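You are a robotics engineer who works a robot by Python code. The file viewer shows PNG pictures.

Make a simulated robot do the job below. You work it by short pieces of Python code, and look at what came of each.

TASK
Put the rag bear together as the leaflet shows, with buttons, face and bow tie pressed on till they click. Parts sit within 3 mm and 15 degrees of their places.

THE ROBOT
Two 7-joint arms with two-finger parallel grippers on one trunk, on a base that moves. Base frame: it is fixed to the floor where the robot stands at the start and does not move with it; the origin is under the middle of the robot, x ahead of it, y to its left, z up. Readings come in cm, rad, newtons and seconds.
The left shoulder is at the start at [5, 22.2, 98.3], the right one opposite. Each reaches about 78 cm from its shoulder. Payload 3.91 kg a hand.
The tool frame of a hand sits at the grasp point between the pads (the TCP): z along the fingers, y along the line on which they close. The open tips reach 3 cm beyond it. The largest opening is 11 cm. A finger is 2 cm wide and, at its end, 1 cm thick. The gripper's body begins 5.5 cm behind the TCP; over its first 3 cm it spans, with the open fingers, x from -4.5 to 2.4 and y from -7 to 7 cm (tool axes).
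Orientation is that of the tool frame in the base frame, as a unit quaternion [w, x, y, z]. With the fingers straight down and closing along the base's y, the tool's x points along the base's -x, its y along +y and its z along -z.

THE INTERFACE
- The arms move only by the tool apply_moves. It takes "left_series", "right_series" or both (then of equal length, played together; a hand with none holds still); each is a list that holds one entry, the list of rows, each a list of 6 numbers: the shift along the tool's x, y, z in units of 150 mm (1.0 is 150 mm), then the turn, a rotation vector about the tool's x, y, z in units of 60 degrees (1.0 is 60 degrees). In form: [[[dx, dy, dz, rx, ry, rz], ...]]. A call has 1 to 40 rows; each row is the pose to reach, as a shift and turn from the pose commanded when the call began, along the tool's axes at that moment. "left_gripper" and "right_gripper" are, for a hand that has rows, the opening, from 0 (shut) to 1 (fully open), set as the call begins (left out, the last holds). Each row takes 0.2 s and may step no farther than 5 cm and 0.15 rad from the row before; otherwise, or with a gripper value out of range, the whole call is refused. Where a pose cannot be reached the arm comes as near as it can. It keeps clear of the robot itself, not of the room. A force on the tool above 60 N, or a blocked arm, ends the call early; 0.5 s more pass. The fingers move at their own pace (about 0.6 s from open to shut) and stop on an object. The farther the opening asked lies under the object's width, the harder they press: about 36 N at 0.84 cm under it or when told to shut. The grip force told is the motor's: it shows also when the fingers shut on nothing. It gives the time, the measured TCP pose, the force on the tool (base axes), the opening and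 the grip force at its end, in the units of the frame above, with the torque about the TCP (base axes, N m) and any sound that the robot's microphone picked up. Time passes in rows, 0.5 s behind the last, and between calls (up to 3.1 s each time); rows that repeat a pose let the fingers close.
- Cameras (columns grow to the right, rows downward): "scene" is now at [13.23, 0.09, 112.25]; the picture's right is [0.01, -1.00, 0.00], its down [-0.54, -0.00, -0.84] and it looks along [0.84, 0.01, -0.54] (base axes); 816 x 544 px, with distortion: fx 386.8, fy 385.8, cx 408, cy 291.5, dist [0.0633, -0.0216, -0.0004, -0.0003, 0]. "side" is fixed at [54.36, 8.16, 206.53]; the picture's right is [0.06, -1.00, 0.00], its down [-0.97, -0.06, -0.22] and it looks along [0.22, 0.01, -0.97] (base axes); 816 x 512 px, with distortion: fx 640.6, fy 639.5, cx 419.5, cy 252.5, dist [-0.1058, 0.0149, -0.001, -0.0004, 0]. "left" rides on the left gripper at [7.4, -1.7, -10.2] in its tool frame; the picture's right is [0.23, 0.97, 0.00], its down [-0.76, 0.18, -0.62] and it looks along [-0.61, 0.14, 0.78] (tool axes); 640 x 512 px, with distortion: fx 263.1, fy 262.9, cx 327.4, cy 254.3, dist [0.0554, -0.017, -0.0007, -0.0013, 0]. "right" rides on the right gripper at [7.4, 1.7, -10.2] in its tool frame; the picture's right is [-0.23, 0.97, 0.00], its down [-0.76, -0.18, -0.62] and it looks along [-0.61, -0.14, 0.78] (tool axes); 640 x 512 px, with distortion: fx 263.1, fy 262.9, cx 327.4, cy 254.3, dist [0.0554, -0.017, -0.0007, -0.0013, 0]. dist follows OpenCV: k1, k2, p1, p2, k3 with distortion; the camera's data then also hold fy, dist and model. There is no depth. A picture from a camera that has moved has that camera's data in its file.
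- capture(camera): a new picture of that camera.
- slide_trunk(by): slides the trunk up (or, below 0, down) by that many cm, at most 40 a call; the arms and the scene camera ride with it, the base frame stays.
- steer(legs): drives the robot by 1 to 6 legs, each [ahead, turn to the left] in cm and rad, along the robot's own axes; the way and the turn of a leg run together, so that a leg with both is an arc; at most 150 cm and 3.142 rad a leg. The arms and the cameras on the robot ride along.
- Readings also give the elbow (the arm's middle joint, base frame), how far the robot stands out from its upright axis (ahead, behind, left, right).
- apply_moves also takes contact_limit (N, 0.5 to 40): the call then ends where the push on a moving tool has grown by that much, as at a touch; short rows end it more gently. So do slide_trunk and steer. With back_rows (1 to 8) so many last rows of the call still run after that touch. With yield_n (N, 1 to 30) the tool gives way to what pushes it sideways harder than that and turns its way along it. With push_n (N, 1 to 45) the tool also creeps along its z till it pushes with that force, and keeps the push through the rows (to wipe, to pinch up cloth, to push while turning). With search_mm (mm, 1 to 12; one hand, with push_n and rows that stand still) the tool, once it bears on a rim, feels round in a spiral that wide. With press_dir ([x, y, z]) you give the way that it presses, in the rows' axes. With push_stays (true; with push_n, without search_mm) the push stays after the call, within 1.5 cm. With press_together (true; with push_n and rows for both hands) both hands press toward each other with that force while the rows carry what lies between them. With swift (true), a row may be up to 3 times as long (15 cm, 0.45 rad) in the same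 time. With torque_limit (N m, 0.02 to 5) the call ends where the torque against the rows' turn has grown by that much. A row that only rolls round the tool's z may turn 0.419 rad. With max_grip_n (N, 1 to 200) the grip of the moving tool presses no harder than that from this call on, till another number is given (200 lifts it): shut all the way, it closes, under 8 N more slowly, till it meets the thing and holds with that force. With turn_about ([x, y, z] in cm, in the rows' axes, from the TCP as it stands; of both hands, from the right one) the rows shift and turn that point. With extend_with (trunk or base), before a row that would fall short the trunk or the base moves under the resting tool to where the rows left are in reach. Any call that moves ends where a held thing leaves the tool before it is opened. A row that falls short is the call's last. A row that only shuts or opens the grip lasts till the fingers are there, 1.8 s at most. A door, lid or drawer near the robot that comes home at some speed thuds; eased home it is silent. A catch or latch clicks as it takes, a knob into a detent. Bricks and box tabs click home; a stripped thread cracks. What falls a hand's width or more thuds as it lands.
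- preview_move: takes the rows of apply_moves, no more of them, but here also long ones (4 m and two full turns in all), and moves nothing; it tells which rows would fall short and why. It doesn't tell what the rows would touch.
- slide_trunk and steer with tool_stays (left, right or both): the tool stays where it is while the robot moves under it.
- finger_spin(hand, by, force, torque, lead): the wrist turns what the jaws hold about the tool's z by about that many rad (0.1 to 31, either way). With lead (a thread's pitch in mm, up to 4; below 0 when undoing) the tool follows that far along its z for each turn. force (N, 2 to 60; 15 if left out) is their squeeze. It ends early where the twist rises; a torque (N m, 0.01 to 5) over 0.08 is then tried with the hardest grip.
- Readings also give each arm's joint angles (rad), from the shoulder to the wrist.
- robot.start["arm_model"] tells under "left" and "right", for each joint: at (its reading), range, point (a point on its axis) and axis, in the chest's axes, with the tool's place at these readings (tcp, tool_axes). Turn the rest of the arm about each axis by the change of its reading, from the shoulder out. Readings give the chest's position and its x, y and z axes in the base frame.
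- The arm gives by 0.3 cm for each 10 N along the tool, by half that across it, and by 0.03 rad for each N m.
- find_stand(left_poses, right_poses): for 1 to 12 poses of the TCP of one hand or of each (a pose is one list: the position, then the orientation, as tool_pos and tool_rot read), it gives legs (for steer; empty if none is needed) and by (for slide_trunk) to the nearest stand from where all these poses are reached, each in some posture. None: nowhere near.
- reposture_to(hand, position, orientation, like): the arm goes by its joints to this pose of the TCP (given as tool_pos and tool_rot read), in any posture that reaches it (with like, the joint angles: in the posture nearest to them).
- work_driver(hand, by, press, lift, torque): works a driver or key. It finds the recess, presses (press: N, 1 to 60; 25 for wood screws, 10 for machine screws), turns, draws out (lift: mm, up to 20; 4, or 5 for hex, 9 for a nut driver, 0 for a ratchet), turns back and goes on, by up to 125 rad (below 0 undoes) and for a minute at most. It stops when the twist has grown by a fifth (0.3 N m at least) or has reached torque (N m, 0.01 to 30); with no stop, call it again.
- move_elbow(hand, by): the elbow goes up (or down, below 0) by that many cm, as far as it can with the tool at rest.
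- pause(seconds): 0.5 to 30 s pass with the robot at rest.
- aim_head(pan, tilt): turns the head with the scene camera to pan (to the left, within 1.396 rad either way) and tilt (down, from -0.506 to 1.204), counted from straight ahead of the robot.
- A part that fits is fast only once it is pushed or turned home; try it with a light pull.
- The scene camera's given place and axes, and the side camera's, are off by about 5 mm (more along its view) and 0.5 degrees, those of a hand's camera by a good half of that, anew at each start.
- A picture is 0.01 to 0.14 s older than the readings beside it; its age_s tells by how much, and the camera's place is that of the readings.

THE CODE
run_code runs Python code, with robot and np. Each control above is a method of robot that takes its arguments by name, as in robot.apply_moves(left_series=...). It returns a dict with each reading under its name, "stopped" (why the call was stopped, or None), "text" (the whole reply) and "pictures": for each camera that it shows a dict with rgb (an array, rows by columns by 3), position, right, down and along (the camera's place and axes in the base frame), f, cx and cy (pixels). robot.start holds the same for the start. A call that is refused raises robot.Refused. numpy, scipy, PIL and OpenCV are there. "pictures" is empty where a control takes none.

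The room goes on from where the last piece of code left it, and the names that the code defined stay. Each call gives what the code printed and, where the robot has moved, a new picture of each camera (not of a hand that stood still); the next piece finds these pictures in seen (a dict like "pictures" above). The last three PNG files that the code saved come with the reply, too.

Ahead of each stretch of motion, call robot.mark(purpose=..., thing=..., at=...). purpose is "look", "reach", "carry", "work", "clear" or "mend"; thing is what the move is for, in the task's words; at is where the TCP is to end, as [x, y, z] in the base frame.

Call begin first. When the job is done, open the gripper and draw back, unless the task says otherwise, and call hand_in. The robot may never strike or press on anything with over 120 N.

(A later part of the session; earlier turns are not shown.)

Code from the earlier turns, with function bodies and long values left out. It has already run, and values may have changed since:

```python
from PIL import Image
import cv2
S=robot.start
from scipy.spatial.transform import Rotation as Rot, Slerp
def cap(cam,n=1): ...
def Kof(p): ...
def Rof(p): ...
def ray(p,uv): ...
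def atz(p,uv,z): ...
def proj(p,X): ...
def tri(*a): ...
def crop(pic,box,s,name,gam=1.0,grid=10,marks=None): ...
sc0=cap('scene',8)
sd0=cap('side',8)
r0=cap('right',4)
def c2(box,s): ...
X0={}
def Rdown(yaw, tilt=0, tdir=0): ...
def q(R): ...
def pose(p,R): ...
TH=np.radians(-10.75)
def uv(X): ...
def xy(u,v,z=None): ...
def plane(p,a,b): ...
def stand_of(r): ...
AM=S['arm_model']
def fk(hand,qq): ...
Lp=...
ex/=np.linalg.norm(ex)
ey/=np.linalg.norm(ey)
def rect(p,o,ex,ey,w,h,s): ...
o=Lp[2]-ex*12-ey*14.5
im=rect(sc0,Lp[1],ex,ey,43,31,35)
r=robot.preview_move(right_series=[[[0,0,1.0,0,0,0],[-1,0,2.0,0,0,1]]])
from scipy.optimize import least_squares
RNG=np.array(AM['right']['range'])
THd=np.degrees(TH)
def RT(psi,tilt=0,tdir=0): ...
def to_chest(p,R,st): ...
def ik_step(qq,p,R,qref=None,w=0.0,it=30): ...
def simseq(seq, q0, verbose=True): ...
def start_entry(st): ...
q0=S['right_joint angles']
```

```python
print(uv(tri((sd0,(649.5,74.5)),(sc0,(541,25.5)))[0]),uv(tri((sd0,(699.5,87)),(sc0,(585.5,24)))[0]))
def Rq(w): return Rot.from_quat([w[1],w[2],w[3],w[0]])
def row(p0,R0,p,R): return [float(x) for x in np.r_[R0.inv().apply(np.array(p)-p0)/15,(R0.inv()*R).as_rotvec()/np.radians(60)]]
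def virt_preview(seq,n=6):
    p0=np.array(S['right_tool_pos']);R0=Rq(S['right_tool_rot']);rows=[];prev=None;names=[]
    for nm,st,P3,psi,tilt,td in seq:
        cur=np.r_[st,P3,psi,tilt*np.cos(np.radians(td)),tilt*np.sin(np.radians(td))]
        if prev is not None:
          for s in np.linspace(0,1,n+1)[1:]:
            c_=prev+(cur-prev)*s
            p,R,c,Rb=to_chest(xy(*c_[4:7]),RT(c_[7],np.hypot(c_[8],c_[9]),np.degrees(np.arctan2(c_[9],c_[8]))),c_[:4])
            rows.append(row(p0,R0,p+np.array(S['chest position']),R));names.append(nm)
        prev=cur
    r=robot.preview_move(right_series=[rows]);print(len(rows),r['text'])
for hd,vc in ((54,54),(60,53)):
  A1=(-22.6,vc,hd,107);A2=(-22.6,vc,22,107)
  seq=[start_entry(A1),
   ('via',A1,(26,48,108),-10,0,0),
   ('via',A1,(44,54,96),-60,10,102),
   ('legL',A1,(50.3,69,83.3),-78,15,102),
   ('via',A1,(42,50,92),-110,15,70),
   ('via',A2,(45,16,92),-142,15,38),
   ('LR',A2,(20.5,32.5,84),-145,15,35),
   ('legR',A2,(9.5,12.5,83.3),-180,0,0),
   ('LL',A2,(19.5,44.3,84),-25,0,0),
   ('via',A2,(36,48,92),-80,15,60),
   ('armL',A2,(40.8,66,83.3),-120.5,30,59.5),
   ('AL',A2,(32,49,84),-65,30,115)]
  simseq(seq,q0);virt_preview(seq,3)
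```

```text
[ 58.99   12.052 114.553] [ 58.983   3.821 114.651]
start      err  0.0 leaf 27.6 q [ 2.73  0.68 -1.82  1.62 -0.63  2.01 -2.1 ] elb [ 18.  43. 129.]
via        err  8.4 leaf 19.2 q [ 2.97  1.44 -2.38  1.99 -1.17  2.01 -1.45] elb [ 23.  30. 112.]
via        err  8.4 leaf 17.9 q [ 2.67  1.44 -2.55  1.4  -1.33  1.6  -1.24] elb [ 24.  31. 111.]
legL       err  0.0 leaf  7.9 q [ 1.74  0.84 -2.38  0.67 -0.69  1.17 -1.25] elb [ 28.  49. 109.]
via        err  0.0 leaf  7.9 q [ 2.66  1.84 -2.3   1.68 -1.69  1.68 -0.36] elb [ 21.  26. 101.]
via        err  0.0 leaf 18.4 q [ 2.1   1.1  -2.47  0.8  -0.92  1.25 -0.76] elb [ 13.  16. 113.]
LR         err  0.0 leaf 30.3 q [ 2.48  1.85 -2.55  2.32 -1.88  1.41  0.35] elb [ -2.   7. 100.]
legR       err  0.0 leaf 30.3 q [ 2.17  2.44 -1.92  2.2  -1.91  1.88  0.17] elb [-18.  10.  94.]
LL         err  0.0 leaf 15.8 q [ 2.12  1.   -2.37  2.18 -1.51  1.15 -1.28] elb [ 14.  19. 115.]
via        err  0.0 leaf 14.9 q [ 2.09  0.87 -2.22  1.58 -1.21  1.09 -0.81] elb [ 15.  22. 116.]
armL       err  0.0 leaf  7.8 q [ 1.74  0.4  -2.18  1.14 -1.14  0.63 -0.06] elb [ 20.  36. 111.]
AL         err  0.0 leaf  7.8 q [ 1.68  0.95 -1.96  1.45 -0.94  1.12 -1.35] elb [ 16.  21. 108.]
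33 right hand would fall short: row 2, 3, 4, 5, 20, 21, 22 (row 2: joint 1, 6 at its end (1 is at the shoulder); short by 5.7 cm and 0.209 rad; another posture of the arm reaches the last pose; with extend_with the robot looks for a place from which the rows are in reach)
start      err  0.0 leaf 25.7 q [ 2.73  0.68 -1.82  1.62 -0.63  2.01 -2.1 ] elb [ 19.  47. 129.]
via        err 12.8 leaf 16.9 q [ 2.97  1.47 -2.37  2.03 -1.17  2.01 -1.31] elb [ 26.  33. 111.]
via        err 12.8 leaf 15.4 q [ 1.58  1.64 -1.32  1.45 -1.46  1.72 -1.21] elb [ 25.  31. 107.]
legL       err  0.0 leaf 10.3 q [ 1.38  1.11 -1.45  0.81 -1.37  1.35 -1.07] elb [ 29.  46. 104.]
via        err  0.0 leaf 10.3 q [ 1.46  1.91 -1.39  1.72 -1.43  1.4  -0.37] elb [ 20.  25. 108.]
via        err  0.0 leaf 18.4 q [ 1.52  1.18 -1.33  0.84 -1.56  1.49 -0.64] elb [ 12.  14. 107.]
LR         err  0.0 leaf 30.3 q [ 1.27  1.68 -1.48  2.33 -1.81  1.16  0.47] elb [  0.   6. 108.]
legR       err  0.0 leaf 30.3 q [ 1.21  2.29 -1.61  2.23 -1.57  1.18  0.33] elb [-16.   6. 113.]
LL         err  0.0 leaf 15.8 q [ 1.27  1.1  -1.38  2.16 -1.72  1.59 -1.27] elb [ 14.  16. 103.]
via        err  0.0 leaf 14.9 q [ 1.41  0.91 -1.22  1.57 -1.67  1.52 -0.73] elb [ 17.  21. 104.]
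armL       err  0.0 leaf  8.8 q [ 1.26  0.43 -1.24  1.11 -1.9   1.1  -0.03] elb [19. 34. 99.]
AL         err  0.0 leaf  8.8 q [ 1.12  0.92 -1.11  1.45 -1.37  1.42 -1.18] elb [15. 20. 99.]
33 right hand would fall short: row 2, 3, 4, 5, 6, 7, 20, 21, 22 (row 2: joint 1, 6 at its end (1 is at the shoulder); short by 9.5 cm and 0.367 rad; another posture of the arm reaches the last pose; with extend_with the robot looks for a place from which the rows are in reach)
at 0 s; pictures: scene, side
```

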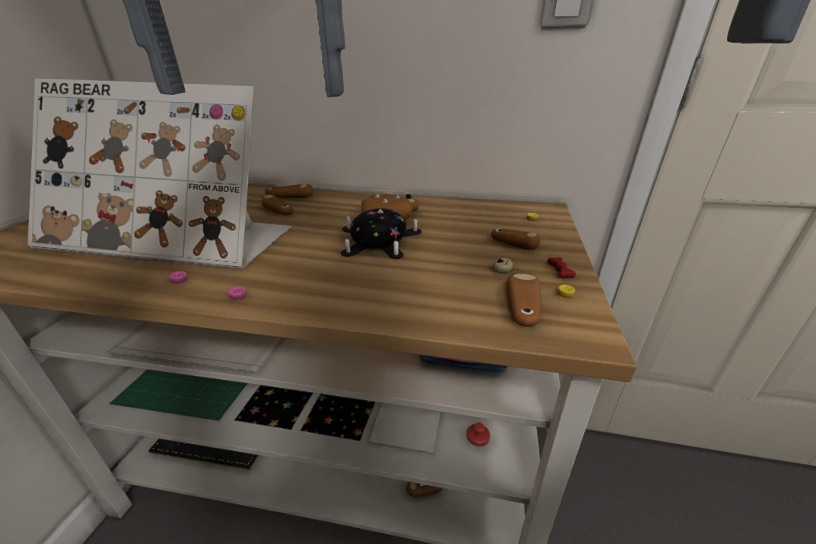

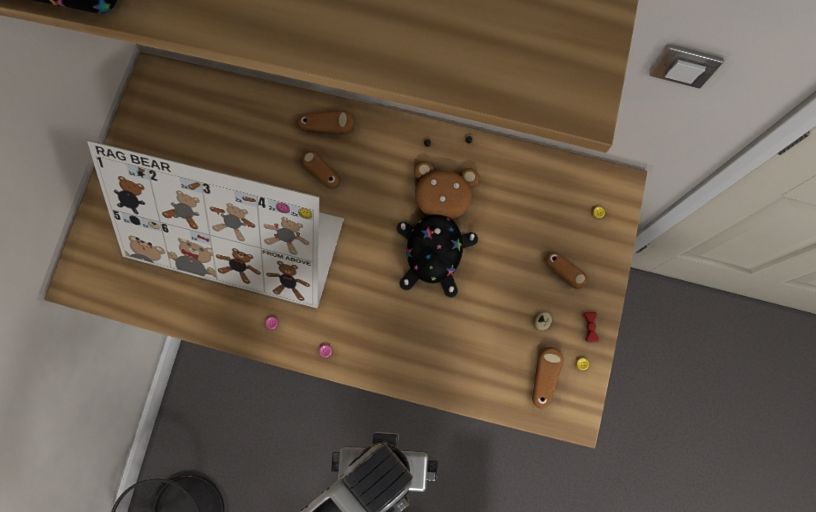

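```python
def sw_solutions(p,R):
    # analytic, branch with j2<90deg; returns list of (swivel,q)
    Rm=R.as_matrix();W=p-19*Rm[:,2];Sh=np.array([5,-22.22,0]);d=W-Sh;L=np.linalg.norm(d)
    l1=np.hypot(29.76,2);l2=np.hypot(28.8,2)
    if L>l1+l2-0.05: return []
    ang=np.arccos((L*L-l1*l1-l2*l2)/(2*l1*l2));j4=ang+np.arctan2(2,29.76)+np.arctan2(2,28.8)
    Ry=lambda a:Rot.from_rotvec([0,-a,0]).as_matrix()
    w0=np.array([2,0,-29.76])+Ry(j4)@np.array([-2,0,-28.8])
    n=d/L;out=[]
    up=np.array([0,0,1.])-n*n[2];up/=np.linalg.norm(up);rt=np.cross(n,up)
    n0=w0/np.linalg.norm(w0);e0=np.array([2,0,-29.76]);e0=e0-n0*(n0@e0);e0/=np.linalg.norm(e0)
    for sw in range(-30,181,10):
        e=up*np.cos(np.radians(sw))+rt*np.sin(np.radians(sw))
        R3=np.array([n,e,np.cross(n,e)]).T@np.array([n0,e0,np.cross(n0,e0)])
        a=-Rot.from_matrix(R3).as_euler('YXZ')
        Rw=(R3@Ry(j4)).T@Rm@np.diag([-1,1,-1])
        b=Rot.from_matrix(Rw).as_euler('ZYZ');b=-b
        for bb in (b,np.array([b[0]+np.pi,-b[1],b[2]+np.pi])):
            bb=(bb+np.pi)%(2*np.pi)-np.pi
            if bb[1]<0: continue
            for aa in (a,np.array([a[0]+np.pi,np.pi-a[1],a[2]+np.pi])):
                aa=(aa+np.pi)%(2*np.pi)-np.pi
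                out.append((sw,np.r_[aa,j4,bb]))
    return out
p_,R_m,_,_=fk('right',[1.5,1.0,-1.5,1.5,-1.4,1.4,-1.0])
for sw,qq in sw_solutions(p_,Rot.from_matrix(R_m))[20:26]: print(sw,qq.round(2),np.linalg.norm(fk('right',qq)[0]-p_).round(2))
def marg(qq): return np.minimum(qq-RNG[:,0],RNG[:,1]-qq).min()
T=[('legR',(10,12.5,83.3),-180,0,0),('LL',(19.5,44.3,84),-25,0,0),('LRh',(20.5,32.5,84),-145,15,35),('armL',(40.8,66,83.3),-120.5,28,59.5),('AL',(32,49,84),-65,28,115),
('armR',(32.8,13.4,83.3),-118,0,0),('y2',(14.9,6.1,83.3),-180,0,0),('bow',(22.5,5.8,83.3),-180,0,0),('nose',(21.5,15.8,83.3),-110,0,0),('k2',(5.4,54.8,83.3),-110,0,0),('k1',(8.1,66.8,83.3),-110,0,0),
('y1',(46.2,8.8,83.3),-200,22,-20),('eye',(55.4,38.3,83.3),-175,30,5)]
for st in [(-22.6,50,25,104),(-22.6,50,25,112),(-22.6,48,15,108),(-22.6,48,30,110)]:
    print(st)
    for nm,P3,psi,ti,td in T:
        p,R,_,_=to_chest(xy(*P3),RT(psi,ti,td),st);so=sw_solutions(p,R)
        ok=[(sw,qq) for sw,qq in so if marg(qq)>0.1]
        print('  ',nm,round(np.linalg.norm(p-19*R.as_matrix()[:,2]-[5,-22.2,0]),1),[sw for sw,qq in ok if qq[1]<1.57][:1],[sw for sw,qq in ok if qq[1]<1.57][-1:],'B',[sw for sw,qq in ok if qq[1]>1.57],round(max([marg(qq) for _,qq in so]+[-9]),2))
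```

```text
70 [ 1.94  0.93 -2.15  1.5  -1.1   1.15 -1.09] 0.01
70 [-1.2   2.21  0.99  1.5  -1.1   1.15 -1.09] 0.01
80 [ 1.75  0.98 -1.87  1.5  -1.24  1.26 -1.04] 0.01
80 [-1.39  2.16  1.27  1.5  -1.24  1.26 -1.04] 0.01
90 [ 1.54  1.   -1.56  1.5  -1.37  1.38 -1.  ] 0.01
90 [-1.6   2.14  1.58  1.5  -1.37  1.38 -1.  ] 0.01
(-22.6, 50, 25, 104)
   legR 27.1 [-30] [-10] B [40, 50, 60, 70, 80, 90, 100, 110] 0.19
   LL 30.8 [60] [110] B [50, 60, 70] 0.34
   LRh 25.3 [-30] [120] B [40, 50, 60, 70, 80, 90] 0.13
   armL 52.2 [50] [170] B [] 0.84
   AL 45.5 [60] [140] B [50] 0.73
   armR 45.5 [-30] [120] B [10, 20, 30, 40, 50, 60, 70, 80, 90] 0.7
   y2 35.1 [-30] [-10] B [20, 30, 40, 50, 60, 70, 80, 90, 100, 110] 0.51
   bow 40.8 [-30] [110] B [10, 20, 30, 40, 50, 60, 70, 80, 90, 100, 110] 0.58
   nose 34.3 [-30] [110] B [20, 30, 40, 50, 60, 70, 80, 90, 100, 110] 0.48
   k2 26.9 [30] [110] B [] 0.19
   k1 38.7 [20] [110] B [] 0.6
   y1 52.6 [-30] [150] B [0, 10, 20, 30, 40, 50, 60] 0.82
   eye 55.1 [50] [150] B [] 0.81
(-22.6, 50, 25, 112)
   legR 28.7 [-30] [120] B [-10, 0, 10, 20, 30, 40, 50, 60, 70, 80, 90, 100] 0.26
   LL 32.0 [60] [120] B [50] 0.39
   LRh 27.0 [90] [140] B [30, 40, 50, 60, 70, 80] 0.19
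   armL 53.4 [50] [160] B [] 0.8
   AL 46.7 [60] [150] B [] 0.83
   armR 46.5 [-30] [130] B [0, 10, 20, 30, 40, 50, 60, 70] 0.71
   y2 36.3 [-30] [120] B [-20, -10, 0, 10, 20, 30, 40, 50, 60, 70, 80, 90, 100, 110, 120] 0.5
   bow 41.9 [-30] [130] B [-20, -10, 0, 10, 20, 30, 40, 50, 60, 70, 80, 90, 100, 110, 120, 130] 0.66
   nose 35.6 [-30] [120] B [10, 20, 30, 40, 50, 60, 70, 80, 90, 100, 110, 120] 0.54
   k2 28.5 [40] [120] B [] 0.25
   k1 39.8 [30] [120] B [] 0.59
   y1 53.6 [60] [150] B [] 0.94
   eye 56.2 [50] [150] B [] 0.68
(-22.6, 48, 15, 108)
   legR 27.4 [-30] [110] B [20, 30, 40, 50, 60, 70, 80, 90, 100, 110] 0.21
   LL 35.9 [50] [110] B [] 0.55
   LRh 29.1 [70] [130] B [40, 50, 60, 70] 0.27
   armL 57.6 [40] [170] B [] 0.36
   AL 50.1 [50] [150] B [] 0.78
   armR 47.4 [-30] [130] B [20, 30, 40, 50, 60] 0.64
   y2 35.1 [-30] [110] B [10, 20, 30, 40, 50, 60, 70, 80, 90, 100, 110] 0.52
   bow 41.4 [-30] [120] B [10, 20, 30, 40, 50, 60, 70, 80, 90] 0.79
   nose 36.1 [-30] [120] B [30, 40, 50, 60, 70, 80] 0.56
   k2 32.6 [20] [110] B [] 0.41
   k1 44.2 [40] [120] B [] 0.35
   y1 54.6 [50] [150] B [] 0.85
   eye 59.3 [] [] B [] -9
(-22.6, 48, 30, 110)
   legR 26.6 [-30] [-10] B [0, 10, 20, 30, 40, 50, 60, 70, 80] 0.17
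   LL 30.5 [70] [110] B [50, 60] 0.33
   LRh 24.9 [90] [130] B [30, 40, 50, 60, 70, 80, 90] 0.11
   armL 52.1 [50] [160] B [] 0.9
   AL 45.0 [60] [150] B [] 0.83
   armR 44.5 [-30] [120] B [0, 10, 20, 30, 40, 50, 60, 70, 80, 90] 0.81
   y2 34.4 [-30] [120] B [-20, -10, 0, 10, 20, 30, 40, 50, 60, 70, 80, 90, 100] 0.48
   bow 39.9 [-30] [120] B [-20, -10, 0, 10, 20, 30, 40, 50, 60, 70, 80, 90, 100, 110, 120] 0.51
   nose 33.5 [-30] [120] B [10, 20, 30, 40, 50, 60, 70, 80, 90, 100, 110, 120] 0.45
   k2 27.8 [40] [110] B [] 0.22
   k1 39.4 [30] [120] B [] 0.62
   y1 51.6 [-30] [150] B [-10, 0, 10, 20, 30, 40, 50, 60] 1.0
   eye 54.4 [50] [150] B [] 0.87
at 0 s; pictures: none, as the robot has not moved
```

```python
def leafdist(x):
    zz=np.clip(((x[0]-13.3)*15.2+(x[2]-80)*26)/(15.2**2+26**2),0,1)
    return np.linalg.norm(x-np.array([13.3+15.2*zz,np.clip(x[1],58.8,101),80+26*zz]))
res=[]
for lean in (10,15,20):
  for vc in (46,48,50,52,54):
    for hd in (60,70):
      for zs in (102,106,112):
        Sh=np.array([-22.6+5*np.cos(np.radians(hd))+22.2*np.sin(np.radians(hd)),vc+5*np.sin(np.radians(hd))-22.2*np.cos(np.radians(hd)),zs])
        W=np.array([50.7,68.8,80.6])+22*np.array([np.sin(np.radians(lean))*.21,-np.sin(np.radians(lean))*.978,np.cos(np.radians(lean))])
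        d=W-Sh;L=np.linalg.norm(d)
        if L>56.8: continue
        n=d/L;up=np.array([0,0,1.])-n*n[2];up/=np.linalg.norm(up);rt=np.cross(n,up)
        a_=(29.83**2-28.87**2+L*L)/(2*L);h_=np.sqrt(29.83**2-a_**2)
        E=Sh+n*a_+h_*(up*np.cos(1.3)+rt*np.sin(1.3))
        res.append((lean,vc,hd,zs,round(L,1),round(leafdist(E),1),round(min(leafdist(E+(W-E)*f) for f in np.linspace(0,1,10)),1)))
for r in res: print(r,end=' ')
```

```text
(10, 46, 70, 102, np.float64(56.0), np.float64(12.4), np.float64(10.3)) (10, 46, 70, 106, np.float64(56.1), np.float64(12.1), np.float64(10.0)) (10, 48, 70, 102, np.float64(55.3), np.float64(12.5), np.float64(10.4)) (10, 48, 70, 106, np.float64(55.4), np.float64(12.3), np.float64(10.1)) (10, 48, 70, 112, np.float64(56.1), np.float64(11.7), np.float64(9.6)) (10, 50, 60, 102, np.float64(56.7), np.float64(11.2), np.float64(9.2)) (10, 50, 70, 102, np.float64(54.6), np.float64(12.5), np.float64(10.3)) (10, 50, 70, 106, np.float64(54.7), np.float64(12.3), np.float64(10.1)) (10, 50, 70, 112, np.float64(55.4), np.float64(11.8), np.float64(9.7)) (10, 52, 60, 102, np.float64(56.0), np.float64(11.4), np.float64(9.4)) (10, 52, 60, 106, np.float64(56.1), np.float64(11.2), np.float64(9.1)) (10, 52, 70, 102, np.float64(53.9), np.float64(12.3), np.float64(10.1)) (10, 52, 70, 106, np.float64(54.1), np.float64(12.1), np.float64(10.0)) (10, 52, 70, 112, np.float64(54.8), np.float64(11.8), np.float64(9.7)) (10, 54, 60, 102, np.float64(55.3), np.float64(11.5), np.float64(9.4)) (10, 54, 60, 106, np.float64(55.5), np.float64(11.2), np.float64(9.1)) (10, 54, 60, 112, np.float64(56.2), np.float64(10.7), np.float64(8.6)) (10, 54, 70, 102, np.float64(53.4), np.float64(12.0), np.float64(9.8)) (10, 54, 70, 106, np.float64(53.5), np.float64(11.8), np.float64(9.7)) (10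, 54, 70, 112, np.float64(54.3), np.float64(11.6), np.float64(9.5)) (15, 46, 70, 102, np.float64(55.7), np.float64(13.9), np.float64(11.7)) (15, 46, 70, 106, np.float64(55.8), np.float64(13.6), np.float64(11.4)) (15, 46, 70, 112, np.float64(56.6), np.float64(12.7), np.float64(10.5)) (15, 48, 70, 102, np.float64(55.0), np.float64(13.9), np.float64(11.7)) (15, 48, 70, 106, np.float64(55.2), np.float64(13.6), np.float64(11.4)) (15, 48, 70, 112, np.float64(55.9), np.float64(12.9), np.float64(10.7)) (15, 50, 60, 102, np.float64(56.4), np.float64(12.7), np.float64(10.7)) (15, 50, 60, 106, np.float64(56.6), np.float64(12.4), np.float64(10.2)) (15, 50, 70, 102, np.float64(54.4), np.float64(13.7), np.float64(11.5)) (15, 50, 70, 106, np.float64(54.5), np.float64(13.5), np.float64(11.3)) (15, 50, 70, 112, np.float64(55.3), np.float64(12.9), np.float64(10.7)) (15, 52, 60, 102, np.float64(55.8), np.float64(12.8), np.float64(10.7)) (15, 52, 60, 106, np.float64(55.9), np.float64(12.5), np.float64(10.4)) (15, 52, 60, 112, np.float64(56.7), np.float64(11.6), np.float64(9.5)) (15, 52, 70, 102, np.float64(53.8), np.float64(13.5), np.float64(11.3)) (15, 52, 70, 106, np.float64(54.0), np.float64(13.2), np.float64(11.1)) (15, 52, 70, 112, np.float64(54.8), np.float64(12.8), np.float64(10.6)) (15, 54, 60, 102, np.float64(55.1), np.float64(12.7), np.float64(10.6)) (15, 54, 60, 106, np.float64(55.3), np.float64(12.5), np.float64(10.3)) (15, 54, 60, 112, np.float64(56.1), np.float64(11.7), np.float64(9.6)) (15, 54, 70, 102, np.float64(53.3), np.float64(13.1), np.float64(10.9)) (15, 54, 70, 106, np.float64(53.5), np.float64(12.9), np.float64(10.7)) (15, 54, 70, 112, np.float64(54.3), np.float64(12.5), np.float64(10.3)) (20, 46, 70, 102, np.float64(55.4), np.float64(15.2), np.float64(13.0)) (20, 46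, 70, 106, np.float64(55.6), np.float64(14.9), np.float64(12.6)) (20, 46, 70, 112, np.float64(56.5), np.float64(13.8), np.float64(11.7)) (20, 48, 70, 102, np.float64(54.8), np.float64(15.1), np.float64(12.9)) (20, 48, 70, 106, np.float64(55.0), np.float64(14.8), np.float64(12.6)) (20, 48, 70, 112, np.float64(55.8), np.float64(13.9), np.float64(11.8)) (20, 50, 60, 102, np.float64(56.2), np.float64(14.1), np.float64(12.0)) (20, 50, 60, 106, np.float64(56.4), np.float64(13.7), np.float64(11.6)) (20, 50, 70, 102, np.float64(54.2), np.float64(14.9), np.float64(12.7)) (20, 50, 70, 106, np.float64(54.4), np.float64(14.6), np.float64(12.4)) (20, 50, 70, 112, np.float64(55.3), np.float64(13.8), np.float64(11.7)) (20, 52, 60, 102, np.float64(55.6), np.float64(14.1), np.float64(12.0)) (20, 52, 60, 106, np.float64(55.8), np.float64(13.7), np.float64(11.6)) (20, 52, 60, 112, np.float64(56.6), np.float64(12.7), np.float64(10.6)) (20, 52, 70, 102, np.float64(53.7), np.float64(14.5), np.float64(12.3)) (20, 52, 70, 106, np.float64(54.0), np.float64(14.2), np.float64(12.1)) (20, 52, 70, 112, np.float64(54.8), np.float64(13.6), np.float64(11.5)) (20, 54, 60, 102, np.float64(55.0), np.float64(13.9), np.float64(11.8)) (20, 54, 60, 106, np.float64(55.2), np.float64(13.5), np.float64(11.4)) (20, 54, 60, 112, np.float64(56.1), np.float64(12.6), np.float64(10.6)) (20, 54, 70, 102, np.float64(53.3), np.float64(14.0), np.float64(11.9)) (20, 54, 70, 106, np.float64(53.5), np.float64(13.8), np.float64(11.7)) (20, 54, 70, 112, np.float64(54.4), np.float64(13.2), np.float64(11.1))
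at 0 s; pictures: none, as the robot has not moved
```

```python
LOG=[];ST={}
def upd(r,show=True):
    ST['r']=r;ST['p']=np.array(r['right_tool_pos'],float);ST['R']=Rq(r['right_tool_rot'])
    if show:
        snd=[l for l in r['text'].split('\n') if any(w in l.lower() for w in ('sound','click','thud','heard','short','felt','sank','microphone'))]
        print('t',r['time_s'],'stop',r['stopped'],'uvz',uv(ST['p']).round(2),'F',r['right_ft_force'],'M',r['right_moment'],'w',r['right_grip_width'],'g',r['right_finger_force'],'q',np.round(r['right_joint angles'],2),'elb',uv(r['right_elbow']).round(1),'chz',r['chest position'][2],snd)
    return r
S1=(-22.8,48,68,106.25)
pw=xy(44,50,97);Rw_=RT(-78,10,102)
p,R,_,_=to_chest(pw,Rw_,S1);print(p)
so=[(sw,qq) for sw,qq in sw_solutions(p,R) if marg(qq)>0.05]
for sw,qq in so: print(sw,qq.round(2))
like=[qq for sw,qq in so if sw==80][0]
def drive_end(x,y,h,legs):
    for a,t in legs:
        ch=a*(np.sinc(t/2/np.pi));x+=ch*np.cos(h+t/2);y+=ch*np.sin(h+t/2);h+=t
    return x,y,h
goal=xy(*S1[:2]);hg=np.radians(68)+TH
f=lambda z:np.array(drive_end(0.1,-0.05,0.001,[(6,z[0]),(z[1],hg-0.001-z[0])])[:2])-goal
z=least_squares(f,[.3,35]).x;legs=[[6,float(z[0])],[float(z[1]),float(hg-0.001-z[0])]];print(legs)
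robot.mark(purpose='reach',thing='leg',at=[float(x) for x in pw])
upd(robot.slide_trunk(by=8))
ch=np.array(ST['r']['chest position'])
r=upd(robot.reposture_to(hand='right',position=[float(x) for x in p+ch],orientation=q(R),like=[float(x) for x in like]))
print(r['text'])
```

```text
[ 26.878 -61.187  -9.25 ]
-30 [ 2.48  0.43  1.88  1.47  0.73  1.22 -2.17]
-20 [ 2.6   0.47  1.96  1.47  0.56  1.15 -2.07]
-10 [ 2.72  0.52  2.03  1.47  0.39  1.1  -1.95]
0 [ 2.83  0.57  2.1   1.47  0.2   1.06 -1.83]
10 [-0.19  2.51 -0.98  1.47  0.    1.05 -1.69]
20 [-0.07  2.44 -0.92  1.47 -0.19  1.06 -1.55]
30 [ 0.05  2.37 -0.87  1.47 -0.38  1.1  -1.42]
40 [ 0.18  2.29 -0.83  1.47 -0.56  1.15 -1.31]
50 [ 0.31  2.21 -0.8   1.47 -0.73  1.22 -1.2 ]
60 [ 0.46  2.13 -0.79  1.47 -0.88  1.31 -1.12]
70 [ 0.62  2.05 -0.81  1.47 -1.02  1.4  -1.05]
80 [ 0.82  1.97 -0.86  1.47 -1.16  1.51 -0.99]
90 [ 1.08  1.9  -0.96  1.47 -1.29  1.62 -0.95]
100 [ 1.42  1.85 -1.16  1.47 -1.41  1.74 -0.92]
110 [ 1.85  1.81 -1.45  1.47 -1.54  1.86 -0.91]
[[6, 0.4340690727209021], [36.96361216648351, 0.5641319240458517]]
t 1.5 stop None uvz [-18.91   4.82 123.08] F [0.3, 0.7, 0.9] M [-0.01, 0.0, 0.0] w 11.02 g 0.1 q [ 2.72  0.68 -1.81  1.62 -0.63  2.01 -2.09] elb [-28.2 -18.8 128.4] chz 106.29 []
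t 5.7 stop None uvz [-12.98 -38.04  97.12] F [0.0, -0.2, 0.3] M [0.01, 0.0, -0.03] w 11.02 g 0.1 q [ 0.82  1.97 -0.86  1.48 -1.16  1.5  -0.99] elb [-43.1 -32.8 114.5] chz 106.49 []
time_s: 5.7
left_tool_pos: [45.42, 12.0, 120.15]
left_tool_rot: [-0.001, 0.0, 1.0, 0.0]
left_ft_force: [-0.2, 0.0, 0.4]
left_moment: [0.01, -0.02, 0.01]
left_grip_width: 11.01
left_finger_force: 0.1
left_joint angles: [2.316, 0.307, -1.707, 1.026, -0.986, 2.007, -2.339]
left_elbow: [26.76, 29.56, 125.98]
right_tool_pos: [27.0, -61.15, 97.12]
right_tool_rot: [-0.025, 0.953, 0.291, 0.085]
right_ft_force: [0.0, -0.2, 0.3]
right_moment: [0.01, 0.0, -0.03]
right_grip_width: 11.02
right_finger_force: 0.1
right_joint angles: [0.819, 1.974, -0.857, 1.475, -1.155, 1.501, -0.988]
right_elbow: [-1.65, -50.36, 114.47]
trunk travel left (down, up): [-30.5, 17.7]
robot x, y, heading: [0.23, -0.05, 0.002]
stands out: [50.3, 29.3, 36.1, 68.2]
chest position: [-0.18, -0.05, 106.49]
chest axes: [[1.0, 0.0, 0.0001], [0.0, 1.0, 0.0], [-0.0001, 0.0, 1.0]]
head pan, tilt: [0.009, 0.565]
at 6 s; pictures: scene, right, left, side
```

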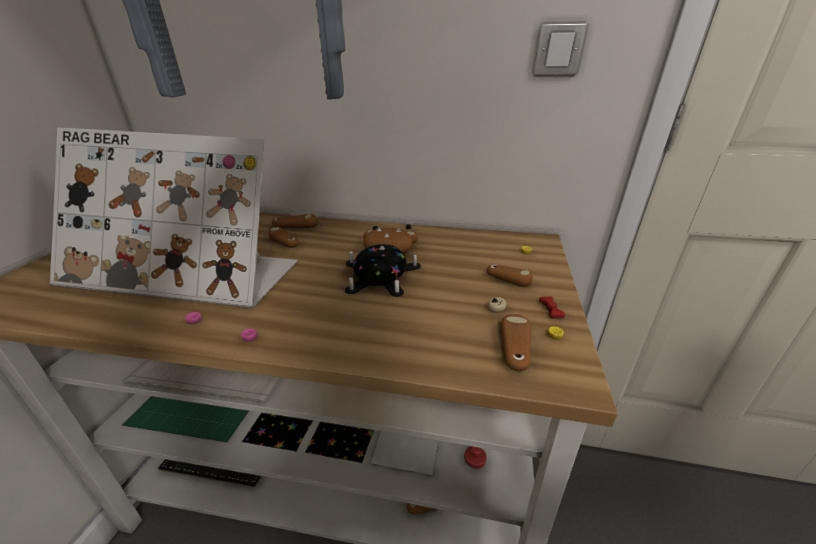

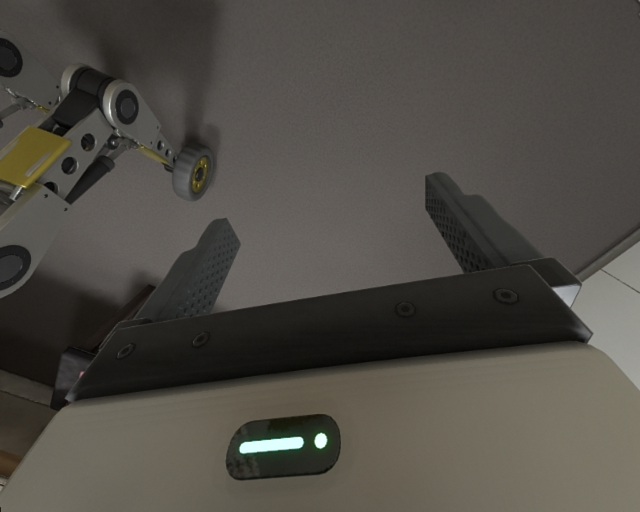

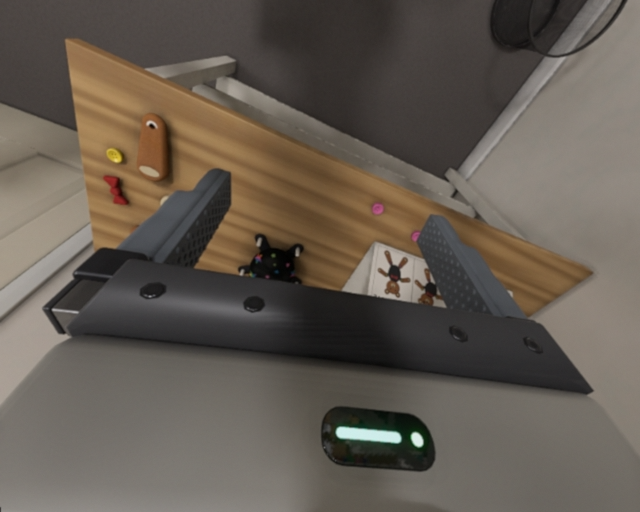

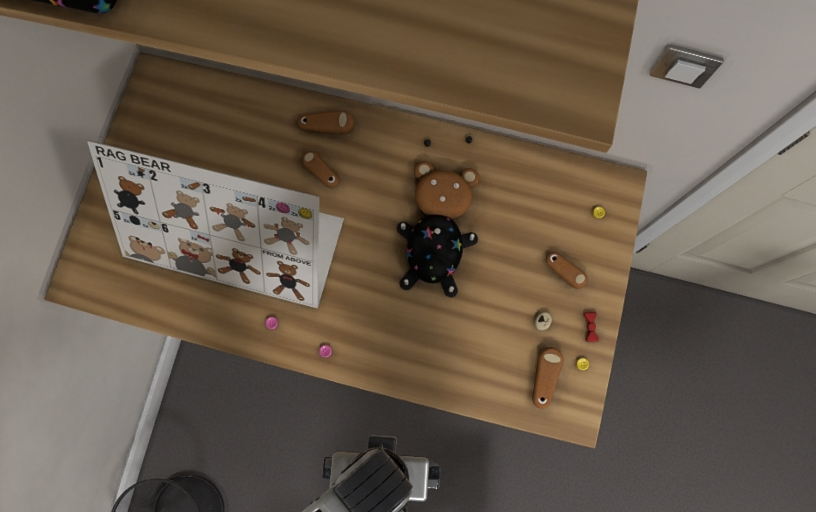

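```python
sc1=cap('scene',4); l1=cap('left',2)
robot.mark(purpose='reach',thing='leg',at=[float(x) for x in pw])
r=upd(robot.steer(legs=legs));print(r['text'])
b_=r['robot x, y, heading'];print(uv(b_[:2]),np.degrees(b_[2]-TH))
```

```text
t 9.6 stop None uvz [43.58 50.79 97.15] F [0.1, -0.5, 0.0] M [0.01, 0.01, 0.02] w 11.02 g 0.1 q [ 0.82  1.97 -0.86  1.48 -1.15  1.5  -0.99] elb [ 23.2  28.1 114.4] chz 106.36 []
time_s: 9.6
left_tool_pos: [47.26, 70.25, 120.13]
left_tool_rot: [0.0, -0.483, 0.876, 0.0]
left_ft_force: [1.2, 0.9, 0.3]
left_moment: [-0.01, -0.05, 0.02]
left_grip_width: 11.01
left_finger_force: 0.0
left_joint angles: [2.316, 0.305, -1.705, 1.023, -0.988, 2.011, -2.339]
left_elbow: [22.41, 63.68, 125.86]
right_tool_pos: [99.14, 15.57, 97.15]
right_tool_rot: [-0.063, 0.694, 0.714, 0.062]
right_ft_force: [0.1, -0.5, 0.0]
right_moment: [0.01, 0.01, 0.02]
right_grip_width: 11.02
right_finger_force: 0.1
right_joint angles: [0.819, 1.974, -0.857, 1.477, -1.154, 1.501, -0.988]
right_elbow: [74.9, -2.96, 114.35]
trunk travel left (down, up): [-30.7, 17.6]
robot x, y, heading: [33.23, 25.45, 1.01]
stands out: [50.3, 29.3, 36.0, 68.2]
chest position: [33.05, 25.4, 106.36]
chest axes: [[0.5349, 0.8449, -0.0002], [-0.8449, 0.5349, -0.0001], [0.0, 0.0002, 1.0]]
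head pan, tilt: [0.009, 0.565]
[-23.015  48.203] 68.61873730821316
at 10 s; pictures: scene, right, left, side
```

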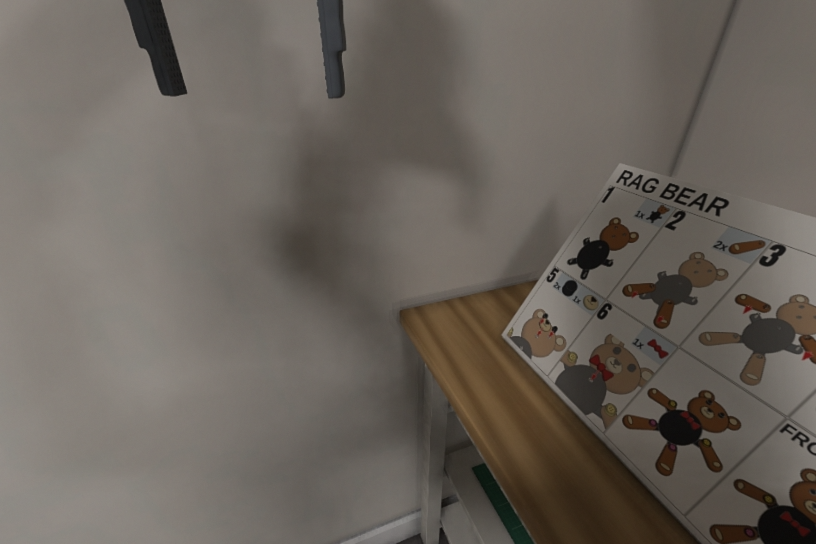

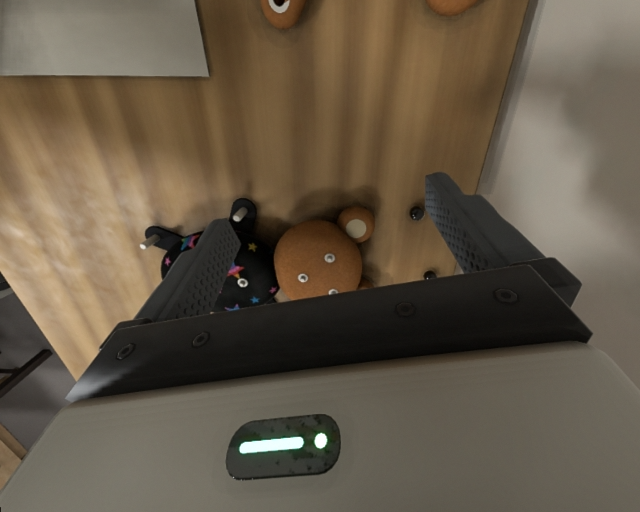

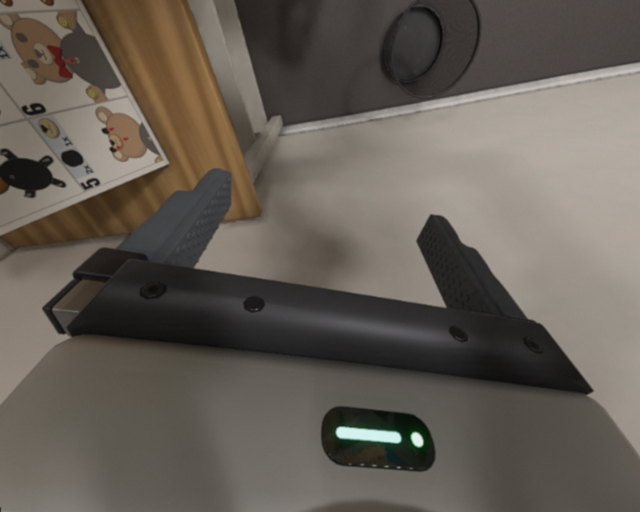

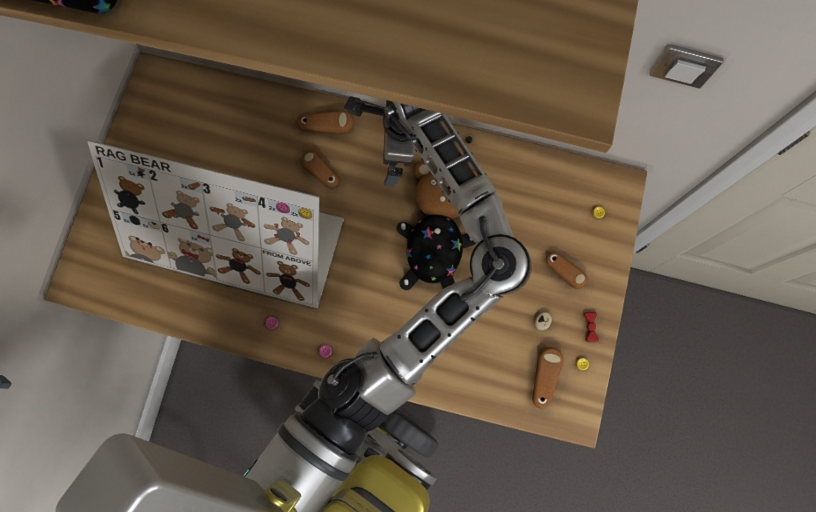

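```python
PIC={}
def snap(name,cam='right',n=3):
    p=cap(cam,n);p['cam']=cam;p['tp']=ST['p'].copy();p['tR']=ST['R'];PIC[name]=p;return p
for nm,p,cm in (('sc0',sc0,'scene'),('sc1',sc1,'scene'),('sd0',sd0,'side'),('r0',r0,'right')): p['cam']=cm;PIC[nm]=p
h1=snap('h1')
print('cam in tool',ST['R'].inv().apply(h1['position']-ST['p']),ST['R'].inv().apply(h1['along']))
rr=robot.capture(camera='right');print(rr['text'])
crop(h1,(130,185,450,320),4.5,'a.png',0.7,marks=proj(h1,list(X0.values())))
crop(h1,(180,0,500,100),4,'b.png',0.7,marks=proj(h1,list(X0.values())))
```

```text
cam in tool [  7.334   1.727 -10.196] [-0.607 -0.143  0.782]
taken
at 10 s; pictures: a.png, b.png
```

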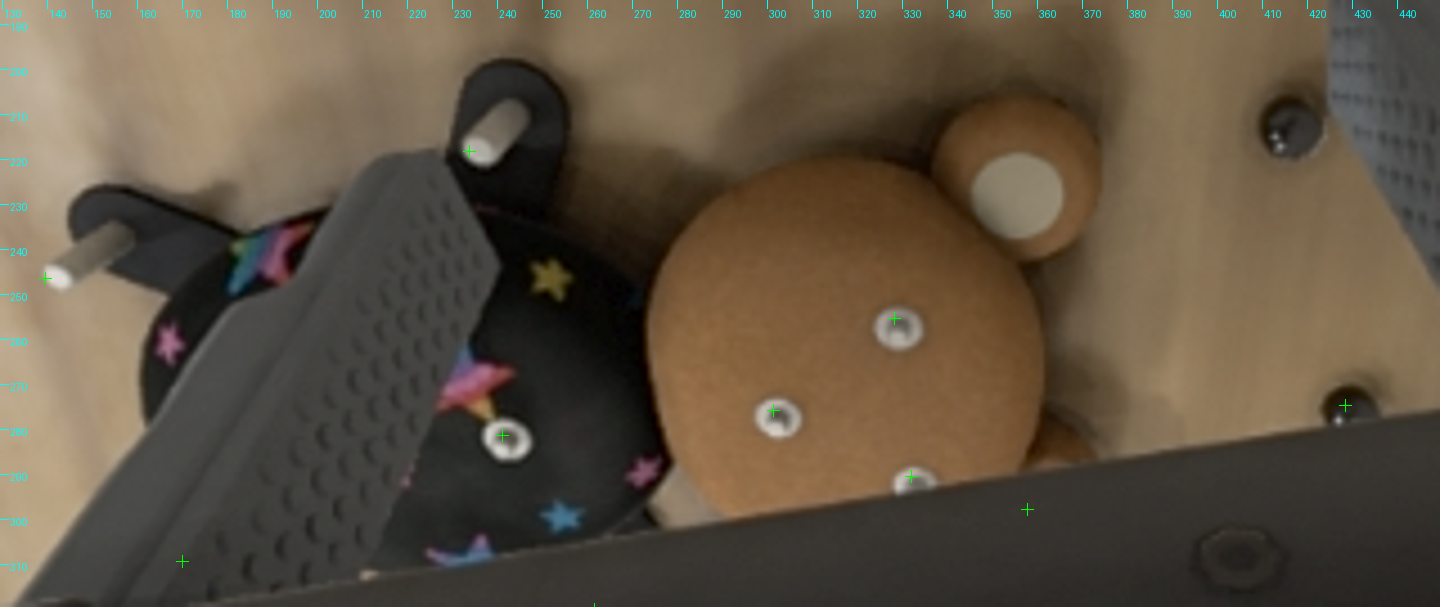

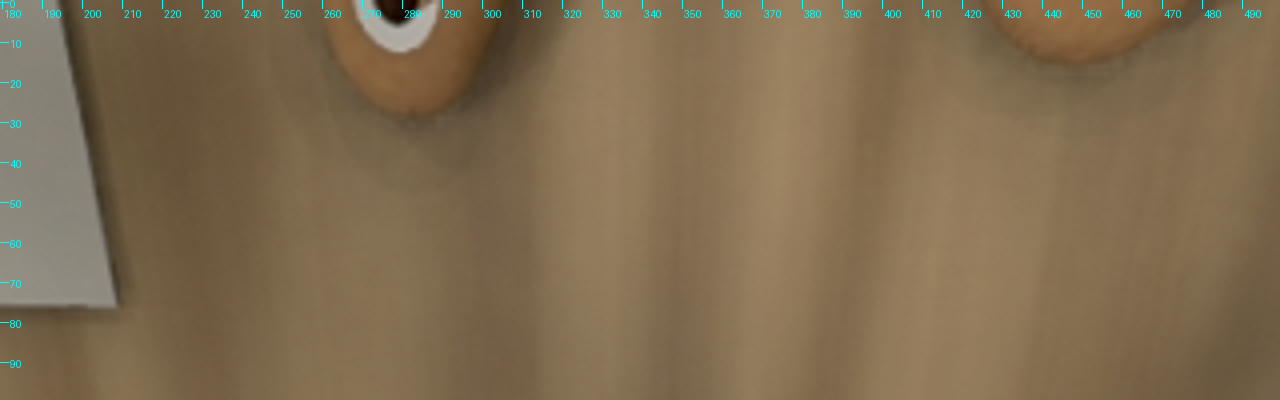

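```python
from scipy.interpolate import PchipInterpolator
def psi_of(R):
    # table-frame (psi, tilt vector) of a tool orientation
    z=R.apply([0,0,1]);tilt=np.degrees(np.arccos(np.clip(-z[2],-1,1)));td=np.degrees(np.arctan2(z[1],z[0]))-THd
    ax=np.array([np.sin(np.radians(td+THd)),-np.cos(np.radians(td+THd)),0])
    R0=Rot.from_rotvec(-ax*np.radians(tilt))*R;x=-R0.apply([1,0,0])
    return np.degrees(np.arctan2(x[1],x[0]))-THd,tilt,td
def vec6(P3,psi,tilt,td): return np.r_[P3,psi,tilt*np.cos(np.radians(td)),tilt*np.sin(np.radians(td))]
def un6(c_): return xy(*c_[:3]),RT(c_[3],np.hypot(c_[4],c_[5]),np.degrees(np.arctan2(c_[5],c_[4])))
def here6():
    ps,ti,td=psi_of(ST['R']);ps+=360*round((ST['psi']-ps)/360);return vec6(uv(ST['p']),ps,ti,td)
ST['psi']=-78
def plan(wps,step=3.6,astep=0.135,ease=True):
    W=np.array([here6()]+[vec6(*w) for w in wps])
    d=np.diff(W,axis=0);seg=np.maximum(np.linalg.norm(d[:,:3],axis=1)/step,np.radians(np.linalg.norm(d[:,3:],axis=1))/astep)+1e-3
    t=np.r_[0,np.cumsum(seg)];f=PchipInterpolator(t,W) if len(W)>2 else (lambda s:W[0]+np.outer(s/t[-1],W[1]-W[0]))
    tt=np.linspace(0,t[-1],400);D=f(tt);d=np.diff(D,axis=0)
    s=np.r_[0,np.cumsum(np.maximum(np.linalg.norm(d[:,:3],axis=1)/step,np.radians(np.linalg.norm(d[:,3:],axis=1))/astep)+1e-9)]
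    n=int(np.ceil(s[-1]+(1.0 if ease else 0)));w=np.ones(n)
    if ease and n>=3: w[0]=0.6;w[-1]=0.4
    ss=np.cumsum(w)/w.sum()*s[-1]
    return f(np.interp(ss,s,tt))
def rows_of(C): return [row(ST['p'],ST['R'],*un6(c_)) for c_ in C]
def go(wps,grip=None,step=3.6,astep=0.135,hold=0,check=True,ease=True,**kw):
    C=plan(wps,step,astep,ease);rows=rows_of(C);rows+= [rows[-1]]*hold
    if check:
        pv=robot.preview_move(right_series=[rows])['text']
        if 'every row is in reach' not in pv: print('NOT MOVED:',len(rows),pv);return None
    if grip is not None: kw['right_gripper']=grip/11.
    r=robot.apply_moves(right_series=[rows],**kw);ST['psi']=C[-1][3];LOG.append(r)
    return upd(r)
def tcp_from_tip(tip,tilt,td,d=3.0):
    t=np.radians(tilt);a=np.radians(td)
    return np.array(tip,float)-d*np.array([np.sin(t)*np.cos(a),np.sin(t)*np.sin(a),-np.cos(t)])
def mark(purpose,thing,P3): robot.mark(purpose=purpose,thing=thing,at=[float(x) for x in xy(*P3)])
g=tcp_from_tip((51.2,69.4,85.5),10,102)
mark('reach','leg',g-[0,0,5])
r=go([((48,61,93),-78,10,102),(g,-78,10,102)],grip=6.5)
h2=snap('h2')
print('cam in tool',ST['R'].inv().apply(h2['position']-ST['p']))
crop(h2,(200,90,460,320),5,'a.png',0.7,marks=proj(h2,list(X0.values())))
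```

```text
t 11.9 stop None uvz [51.39 68.9  88.34] F [-0.2, -0.6, -0.5] M [0.01, -0.02, 0.0] w 6.53 g 0.0 q [ 1.19  1.03 -0.57  0.65 -2.07  1.72 -1.11] elb [ 28.4  50.  102. ] chz 106.36 []
cam in tool [  7.351   1.832 -10.166]
at 12 s; pictures: scene, right, side, a.png
```

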